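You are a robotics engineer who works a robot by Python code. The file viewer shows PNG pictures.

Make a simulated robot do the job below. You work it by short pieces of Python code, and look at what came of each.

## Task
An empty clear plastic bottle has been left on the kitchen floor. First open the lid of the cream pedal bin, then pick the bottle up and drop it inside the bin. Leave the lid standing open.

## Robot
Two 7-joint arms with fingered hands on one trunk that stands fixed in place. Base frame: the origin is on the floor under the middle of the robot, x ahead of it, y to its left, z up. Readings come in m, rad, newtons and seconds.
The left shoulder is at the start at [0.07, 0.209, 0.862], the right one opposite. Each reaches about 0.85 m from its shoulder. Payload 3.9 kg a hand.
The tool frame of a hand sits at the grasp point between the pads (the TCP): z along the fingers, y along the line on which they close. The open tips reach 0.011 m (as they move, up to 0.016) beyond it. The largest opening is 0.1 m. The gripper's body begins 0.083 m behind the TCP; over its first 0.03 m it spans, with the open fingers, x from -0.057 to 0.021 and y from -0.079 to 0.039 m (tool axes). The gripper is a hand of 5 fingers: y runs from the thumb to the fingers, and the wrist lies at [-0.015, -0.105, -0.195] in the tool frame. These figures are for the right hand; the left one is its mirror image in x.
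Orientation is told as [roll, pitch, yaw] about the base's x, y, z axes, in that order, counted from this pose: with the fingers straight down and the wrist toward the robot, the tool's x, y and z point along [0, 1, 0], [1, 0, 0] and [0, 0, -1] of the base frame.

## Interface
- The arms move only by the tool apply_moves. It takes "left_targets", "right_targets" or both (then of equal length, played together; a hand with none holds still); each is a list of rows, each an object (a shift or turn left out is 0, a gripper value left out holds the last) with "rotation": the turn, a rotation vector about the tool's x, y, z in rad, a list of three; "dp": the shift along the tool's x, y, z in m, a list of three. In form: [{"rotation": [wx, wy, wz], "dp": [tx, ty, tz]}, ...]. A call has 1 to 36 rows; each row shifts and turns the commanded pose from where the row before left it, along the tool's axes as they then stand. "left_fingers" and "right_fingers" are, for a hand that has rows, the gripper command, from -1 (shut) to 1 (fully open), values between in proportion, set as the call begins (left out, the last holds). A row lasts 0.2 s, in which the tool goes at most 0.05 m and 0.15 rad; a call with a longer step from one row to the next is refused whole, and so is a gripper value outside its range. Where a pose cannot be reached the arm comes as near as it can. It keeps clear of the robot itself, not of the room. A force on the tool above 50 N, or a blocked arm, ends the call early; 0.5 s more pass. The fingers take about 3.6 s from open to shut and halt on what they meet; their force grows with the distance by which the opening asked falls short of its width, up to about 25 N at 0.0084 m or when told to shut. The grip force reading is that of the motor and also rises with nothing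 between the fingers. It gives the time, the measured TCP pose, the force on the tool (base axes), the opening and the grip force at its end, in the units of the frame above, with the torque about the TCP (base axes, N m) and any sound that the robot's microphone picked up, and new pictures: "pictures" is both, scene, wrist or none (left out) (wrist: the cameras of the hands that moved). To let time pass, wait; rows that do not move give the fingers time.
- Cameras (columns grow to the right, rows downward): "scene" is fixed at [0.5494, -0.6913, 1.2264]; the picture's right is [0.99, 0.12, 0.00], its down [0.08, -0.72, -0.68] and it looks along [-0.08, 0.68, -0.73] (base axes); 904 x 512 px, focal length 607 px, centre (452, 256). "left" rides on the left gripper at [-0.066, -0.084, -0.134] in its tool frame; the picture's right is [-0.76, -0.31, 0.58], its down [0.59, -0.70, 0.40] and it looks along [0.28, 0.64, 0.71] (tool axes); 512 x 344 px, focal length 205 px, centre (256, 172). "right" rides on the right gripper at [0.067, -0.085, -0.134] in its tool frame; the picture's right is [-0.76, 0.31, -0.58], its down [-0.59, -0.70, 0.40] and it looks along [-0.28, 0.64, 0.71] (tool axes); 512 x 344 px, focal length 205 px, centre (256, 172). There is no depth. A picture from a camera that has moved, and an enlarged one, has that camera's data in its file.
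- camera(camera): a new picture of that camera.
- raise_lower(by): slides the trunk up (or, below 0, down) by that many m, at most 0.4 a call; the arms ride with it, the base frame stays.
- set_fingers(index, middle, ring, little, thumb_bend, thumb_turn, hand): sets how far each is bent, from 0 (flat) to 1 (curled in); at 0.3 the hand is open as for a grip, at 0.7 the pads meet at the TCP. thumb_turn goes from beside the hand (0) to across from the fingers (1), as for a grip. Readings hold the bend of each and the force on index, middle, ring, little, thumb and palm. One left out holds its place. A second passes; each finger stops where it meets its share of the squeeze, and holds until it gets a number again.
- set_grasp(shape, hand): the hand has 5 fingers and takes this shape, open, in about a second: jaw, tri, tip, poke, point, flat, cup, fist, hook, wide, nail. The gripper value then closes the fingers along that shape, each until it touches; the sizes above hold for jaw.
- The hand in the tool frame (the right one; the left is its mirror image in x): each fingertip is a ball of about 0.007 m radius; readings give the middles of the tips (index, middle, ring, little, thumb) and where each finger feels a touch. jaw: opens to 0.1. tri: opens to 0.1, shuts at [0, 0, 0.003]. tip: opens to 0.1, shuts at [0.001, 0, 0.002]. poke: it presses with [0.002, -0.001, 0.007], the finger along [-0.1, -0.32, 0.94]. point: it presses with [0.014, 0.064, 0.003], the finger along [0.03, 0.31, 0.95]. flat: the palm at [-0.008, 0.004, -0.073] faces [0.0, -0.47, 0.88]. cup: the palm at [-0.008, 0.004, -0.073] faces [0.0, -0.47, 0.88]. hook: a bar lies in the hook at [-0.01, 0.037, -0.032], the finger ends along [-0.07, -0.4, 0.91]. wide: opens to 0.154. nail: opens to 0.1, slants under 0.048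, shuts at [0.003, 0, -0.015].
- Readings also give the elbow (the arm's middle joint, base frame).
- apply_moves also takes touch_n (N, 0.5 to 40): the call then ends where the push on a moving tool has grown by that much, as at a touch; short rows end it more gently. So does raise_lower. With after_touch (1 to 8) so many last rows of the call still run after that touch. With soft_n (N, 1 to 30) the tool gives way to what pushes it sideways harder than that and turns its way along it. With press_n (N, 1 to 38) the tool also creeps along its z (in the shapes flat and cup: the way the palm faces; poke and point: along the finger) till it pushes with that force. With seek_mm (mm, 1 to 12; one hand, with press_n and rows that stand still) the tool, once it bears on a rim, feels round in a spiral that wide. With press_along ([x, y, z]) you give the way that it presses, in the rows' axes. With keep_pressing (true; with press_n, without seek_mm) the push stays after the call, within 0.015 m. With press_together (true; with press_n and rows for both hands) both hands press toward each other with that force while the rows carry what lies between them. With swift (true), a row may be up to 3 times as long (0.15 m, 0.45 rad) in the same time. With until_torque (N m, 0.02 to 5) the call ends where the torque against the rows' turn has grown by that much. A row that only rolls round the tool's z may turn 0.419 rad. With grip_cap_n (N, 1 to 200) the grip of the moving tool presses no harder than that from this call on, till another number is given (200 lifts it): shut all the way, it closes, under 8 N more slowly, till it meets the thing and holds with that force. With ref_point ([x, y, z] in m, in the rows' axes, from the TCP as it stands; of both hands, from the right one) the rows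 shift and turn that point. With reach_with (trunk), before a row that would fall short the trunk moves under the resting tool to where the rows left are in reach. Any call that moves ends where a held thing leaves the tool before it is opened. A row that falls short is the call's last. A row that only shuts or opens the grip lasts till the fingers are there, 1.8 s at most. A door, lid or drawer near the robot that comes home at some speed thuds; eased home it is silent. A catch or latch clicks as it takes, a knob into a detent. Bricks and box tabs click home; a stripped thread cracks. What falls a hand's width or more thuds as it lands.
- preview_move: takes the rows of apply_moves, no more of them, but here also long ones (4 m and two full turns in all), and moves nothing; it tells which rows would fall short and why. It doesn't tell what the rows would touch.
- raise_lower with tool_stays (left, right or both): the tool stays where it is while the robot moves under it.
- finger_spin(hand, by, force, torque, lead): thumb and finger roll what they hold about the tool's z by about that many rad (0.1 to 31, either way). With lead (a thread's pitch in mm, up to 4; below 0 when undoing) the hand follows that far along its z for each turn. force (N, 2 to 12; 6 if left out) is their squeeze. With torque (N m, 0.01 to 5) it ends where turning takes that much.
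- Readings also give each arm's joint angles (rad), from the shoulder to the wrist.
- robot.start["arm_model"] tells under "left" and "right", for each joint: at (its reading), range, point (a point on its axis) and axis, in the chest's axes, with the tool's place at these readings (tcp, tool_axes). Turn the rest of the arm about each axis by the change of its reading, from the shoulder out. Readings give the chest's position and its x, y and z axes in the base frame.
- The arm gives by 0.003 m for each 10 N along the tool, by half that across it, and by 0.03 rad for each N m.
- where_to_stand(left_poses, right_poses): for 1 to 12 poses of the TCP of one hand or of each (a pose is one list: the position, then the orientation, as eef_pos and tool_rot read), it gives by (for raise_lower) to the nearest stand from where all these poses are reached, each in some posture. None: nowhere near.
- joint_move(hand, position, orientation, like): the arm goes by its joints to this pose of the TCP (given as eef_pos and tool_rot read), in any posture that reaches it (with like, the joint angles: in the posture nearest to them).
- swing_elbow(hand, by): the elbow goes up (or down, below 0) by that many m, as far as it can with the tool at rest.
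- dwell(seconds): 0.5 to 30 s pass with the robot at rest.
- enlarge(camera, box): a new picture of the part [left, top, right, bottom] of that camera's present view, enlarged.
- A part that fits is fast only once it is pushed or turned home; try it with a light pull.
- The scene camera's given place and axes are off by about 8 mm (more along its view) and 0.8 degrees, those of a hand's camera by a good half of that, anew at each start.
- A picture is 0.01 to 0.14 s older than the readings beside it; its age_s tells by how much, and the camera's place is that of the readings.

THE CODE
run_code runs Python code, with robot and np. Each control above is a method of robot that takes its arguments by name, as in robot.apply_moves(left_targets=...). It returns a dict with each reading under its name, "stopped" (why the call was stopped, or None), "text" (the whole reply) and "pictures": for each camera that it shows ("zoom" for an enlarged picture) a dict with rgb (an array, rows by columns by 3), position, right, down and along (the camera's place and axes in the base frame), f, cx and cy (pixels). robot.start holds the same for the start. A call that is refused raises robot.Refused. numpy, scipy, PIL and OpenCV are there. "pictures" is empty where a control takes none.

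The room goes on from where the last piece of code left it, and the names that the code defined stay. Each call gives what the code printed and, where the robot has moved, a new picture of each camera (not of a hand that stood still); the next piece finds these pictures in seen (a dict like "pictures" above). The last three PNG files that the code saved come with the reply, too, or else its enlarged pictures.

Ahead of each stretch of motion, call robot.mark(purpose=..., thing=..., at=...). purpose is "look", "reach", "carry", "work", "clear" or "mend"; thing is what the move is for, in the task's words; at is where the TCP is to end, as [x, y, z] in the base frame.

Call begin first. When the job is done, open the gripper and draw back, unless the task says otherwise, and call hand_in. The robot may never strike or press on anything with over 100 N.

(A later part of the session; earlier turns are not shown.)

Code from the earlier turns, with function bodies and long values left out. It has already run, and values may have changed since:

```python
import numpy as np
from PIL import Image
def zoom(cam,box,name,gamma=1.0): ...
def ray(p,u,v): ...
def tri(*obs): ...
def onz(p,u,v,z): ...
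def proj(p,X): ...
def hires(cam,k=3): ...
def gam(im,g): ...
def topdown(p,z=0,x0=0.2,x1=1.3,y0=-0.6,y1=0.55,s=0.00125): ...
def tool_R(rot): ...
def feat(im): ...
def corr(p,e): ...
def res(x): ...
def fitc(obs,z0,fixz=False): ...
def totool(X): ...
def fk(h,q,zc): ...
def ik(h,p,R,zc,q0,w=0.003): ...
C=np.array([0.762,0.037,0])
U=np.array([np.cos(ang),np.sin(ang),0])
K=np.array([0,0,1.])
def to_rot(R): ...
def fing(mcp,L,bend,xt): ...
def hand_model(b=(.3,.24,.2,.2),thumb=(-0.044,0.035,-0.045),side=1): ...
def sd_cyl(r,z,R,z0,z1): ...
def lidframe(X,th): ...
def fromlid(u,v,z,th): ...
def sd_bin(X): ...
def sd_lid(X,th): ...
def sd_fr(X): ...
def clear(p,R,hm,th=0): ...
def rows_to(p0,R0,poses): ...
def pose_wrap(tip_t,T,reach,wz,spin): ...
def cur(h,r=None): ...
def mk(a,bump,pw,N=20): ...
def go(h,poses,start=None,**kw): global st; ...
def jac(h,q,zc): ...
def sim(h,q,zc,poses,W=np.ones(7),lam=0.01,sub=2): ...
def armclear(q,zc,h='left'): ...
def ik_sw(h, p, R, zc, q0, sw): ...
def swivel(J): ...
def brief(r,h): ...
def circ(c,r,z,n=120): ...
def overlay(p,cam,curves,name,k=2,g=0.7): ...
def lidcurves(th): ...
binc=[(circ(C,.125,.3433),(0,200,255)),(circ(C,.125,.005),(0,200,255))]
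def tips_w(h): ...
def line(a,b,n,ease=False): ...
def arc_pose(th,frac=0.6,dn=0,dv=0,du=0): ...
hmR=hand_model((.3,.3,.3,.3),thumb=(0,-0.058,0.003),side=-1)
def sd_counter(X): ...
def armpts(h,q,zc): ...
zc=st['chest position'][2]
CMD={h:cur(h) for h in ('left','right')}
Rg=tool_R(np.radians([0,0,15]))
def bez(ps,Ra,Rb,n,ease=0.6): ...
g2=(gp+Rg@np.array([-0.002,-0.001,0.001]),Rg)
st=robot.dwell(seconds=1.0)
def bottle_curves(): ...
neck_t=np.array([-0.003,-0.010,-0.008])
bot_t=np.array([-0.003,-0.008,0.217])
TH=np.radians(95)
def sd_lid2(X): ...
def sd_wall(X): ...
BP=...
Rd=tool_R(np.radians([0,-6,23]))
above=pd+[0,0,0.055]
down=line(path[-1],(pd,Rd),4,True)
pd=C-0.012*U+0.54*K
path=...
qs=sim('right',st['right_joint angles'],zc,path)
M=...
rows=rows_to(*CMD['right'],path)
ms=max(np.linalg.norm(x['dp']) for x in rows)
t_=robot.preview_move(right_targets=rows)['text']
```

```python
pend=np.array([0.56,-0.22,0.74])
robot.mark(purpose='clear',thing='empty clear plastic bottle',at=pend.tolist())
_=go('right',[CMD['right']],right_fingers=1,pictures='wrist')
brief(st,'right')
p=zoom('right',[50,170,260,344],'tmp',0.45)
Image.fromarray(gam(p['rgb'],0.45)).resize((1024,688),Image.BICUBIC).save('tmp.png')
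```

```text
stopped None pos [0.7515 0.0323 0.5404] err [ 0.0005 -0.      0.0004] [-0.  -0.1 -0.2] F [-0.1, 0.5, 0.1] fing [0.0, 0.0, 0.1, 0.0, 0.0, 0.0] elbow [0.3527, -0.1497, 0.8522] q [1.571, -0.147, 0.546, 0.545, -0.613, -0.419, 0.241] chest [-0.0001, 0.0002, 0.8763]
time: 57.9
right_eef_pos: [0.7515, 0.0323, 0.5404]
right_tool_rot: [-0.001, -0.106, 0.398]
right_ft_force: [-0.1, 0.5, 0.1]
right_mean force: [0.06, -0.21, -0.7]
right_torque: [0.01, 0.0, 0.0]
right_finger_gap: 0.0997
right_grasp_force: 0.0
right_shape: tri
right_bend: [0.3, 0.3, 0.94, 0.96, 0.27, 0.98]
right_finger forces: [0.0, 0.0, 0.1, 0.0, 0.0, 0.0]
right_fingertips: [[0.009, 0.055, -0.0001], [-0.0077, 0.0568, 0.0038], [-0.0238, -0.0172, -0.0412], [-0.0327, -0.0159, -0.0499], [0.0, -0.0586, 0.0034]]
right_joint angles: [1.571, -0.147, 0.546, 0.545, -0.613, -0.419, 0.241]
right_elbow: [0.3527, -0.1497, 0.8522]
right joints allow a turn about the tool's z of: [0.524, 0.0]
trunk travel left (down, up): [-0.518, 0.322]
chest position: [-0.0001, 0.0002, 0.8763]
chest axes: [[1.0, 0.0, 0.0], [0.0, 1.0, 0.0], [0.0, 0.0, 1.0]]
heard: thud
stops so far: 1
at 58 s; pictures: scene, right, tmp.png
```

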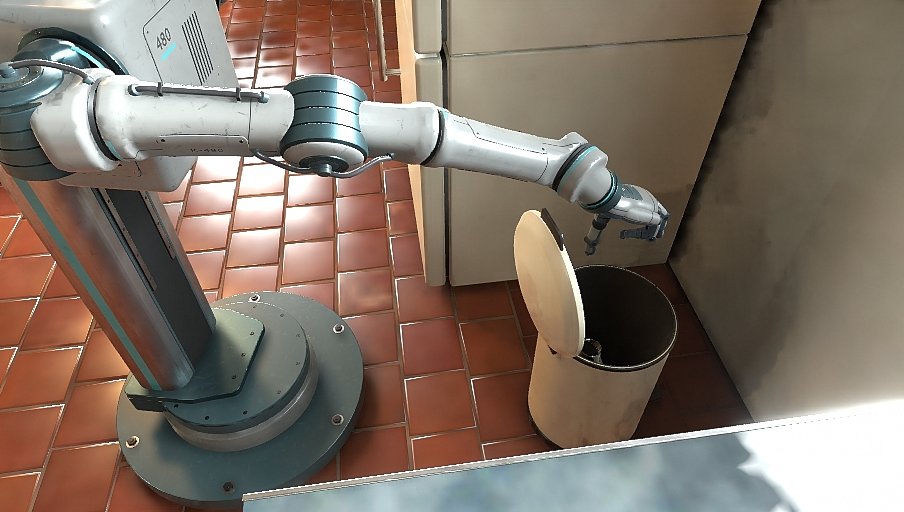

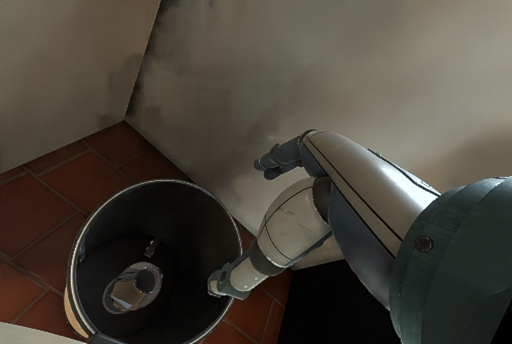

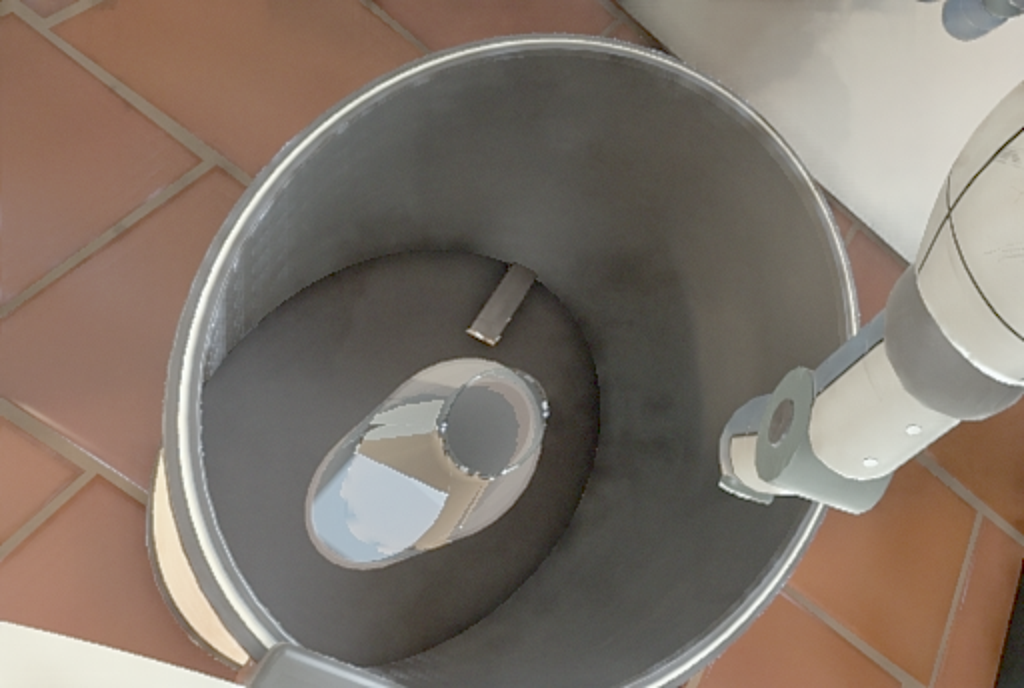

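```python
path=bez([pd,pd+[0.005,-0.005,0.14],[0.76,-0.10,0.75],pend],Rd,tool_R([0,0,0.1]),15,ease=0.7)
qs=sim('right',st['right_joint angles'],zc,path)
M=np.array([[(sd_lid2(p+hmR[0]@R.T)-hmR[1]).min(),sd_lid2(armpts('right',q,zc)).min(),sd_counter(armpts('right',q,zc)).min()] for (p,R),q in zip(path,qs)]).min(0)
rows=rows_to(*CMD['right'],path);ms=max(np.linalg.norm(x['dp']) for x in rows);print(M,ms)
t_=robot.preview_move(right_targets=rows)['text'];print(t_)
assert t_.startswith('every') and M[0]>0.035 and M[2]>0.1 and ms<0.05
robot.mark(purpose='clear',thing='empty clear plastic bottle',at=pend.tolist())
_=go('right',path,pictures='both')
print([l for l in st['text'].split('\n') if not l.startswith(('left_','right_'))])
overlay(zoom('scene',[470,190,730,450],'tmp',0.6),'scene',binc+lidcurves(TH),'o2',1,0.6)
```

```text
[0.0499 0.1202 0.2731] 0.03881725168892797
every row is in reach
right fingertips at the last pose, as now bent (base frame): [[0.614, -0.206, 0.741], [0.618, -0.222, 0.737], [0.546, -0.245, 0.782], [0.548, -0.254, 0.79], [0.503, -0.226, 0.738]]
stopped None pos [ 0.5587 -0.2208  0.7395] err [-0.0013 -0.0008 -0.0005] [ 0.1 -0.1 -0.1] F [0.5, 0.5, 0.4] fing [0.0, 0.0, 0.0, 0.0, 0.0, 0.0] elbow [0.1809, -0.3095, 1.1252] q [2.822, 0.363, 0.08, 1.99, -0.799, -0.321, 0.607] chest [0.0, 0.0002, 0.8763]
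['time: 62.4', "right joints allow a turn about the tool's z of: [0.873, -4.887]", 'trunk travel left (down, up): [-0.518, 0.322]', 'chest position: [0.0, 0.0002, 0.8763]', 'chest axes: [[1.0, 0.0, -0.0001], [0.0, 1.0, -0.0001], [0.0001, 0.0001, 1.0]]', 'stops so far: 1']
at 62 s; pictures: scene, right, tmp.png, o2.png
```

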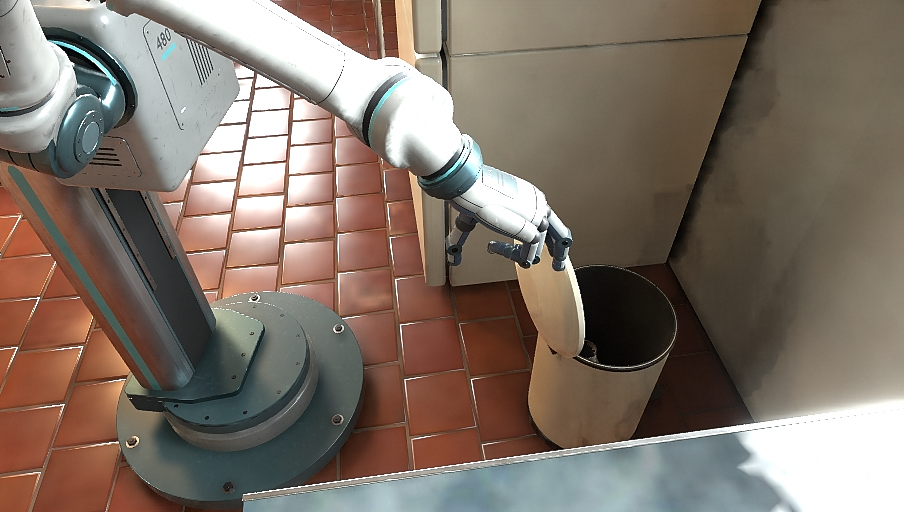

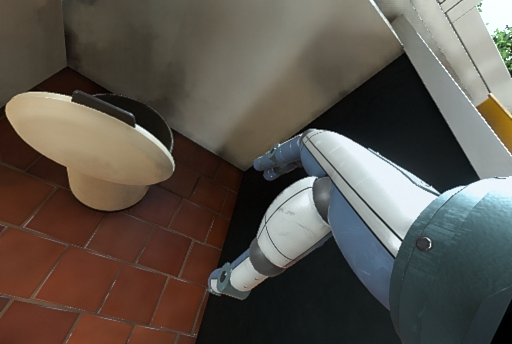

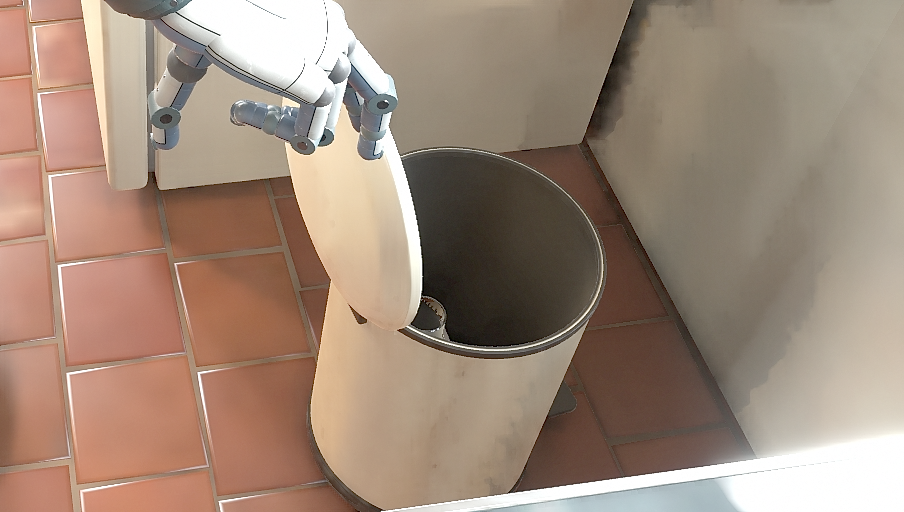

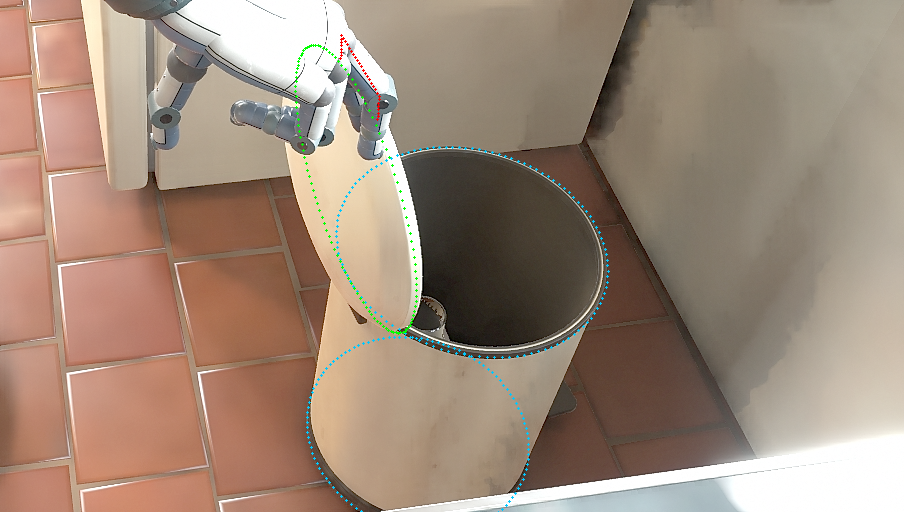

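Request:
hand_in()

```text
Handed in.
```

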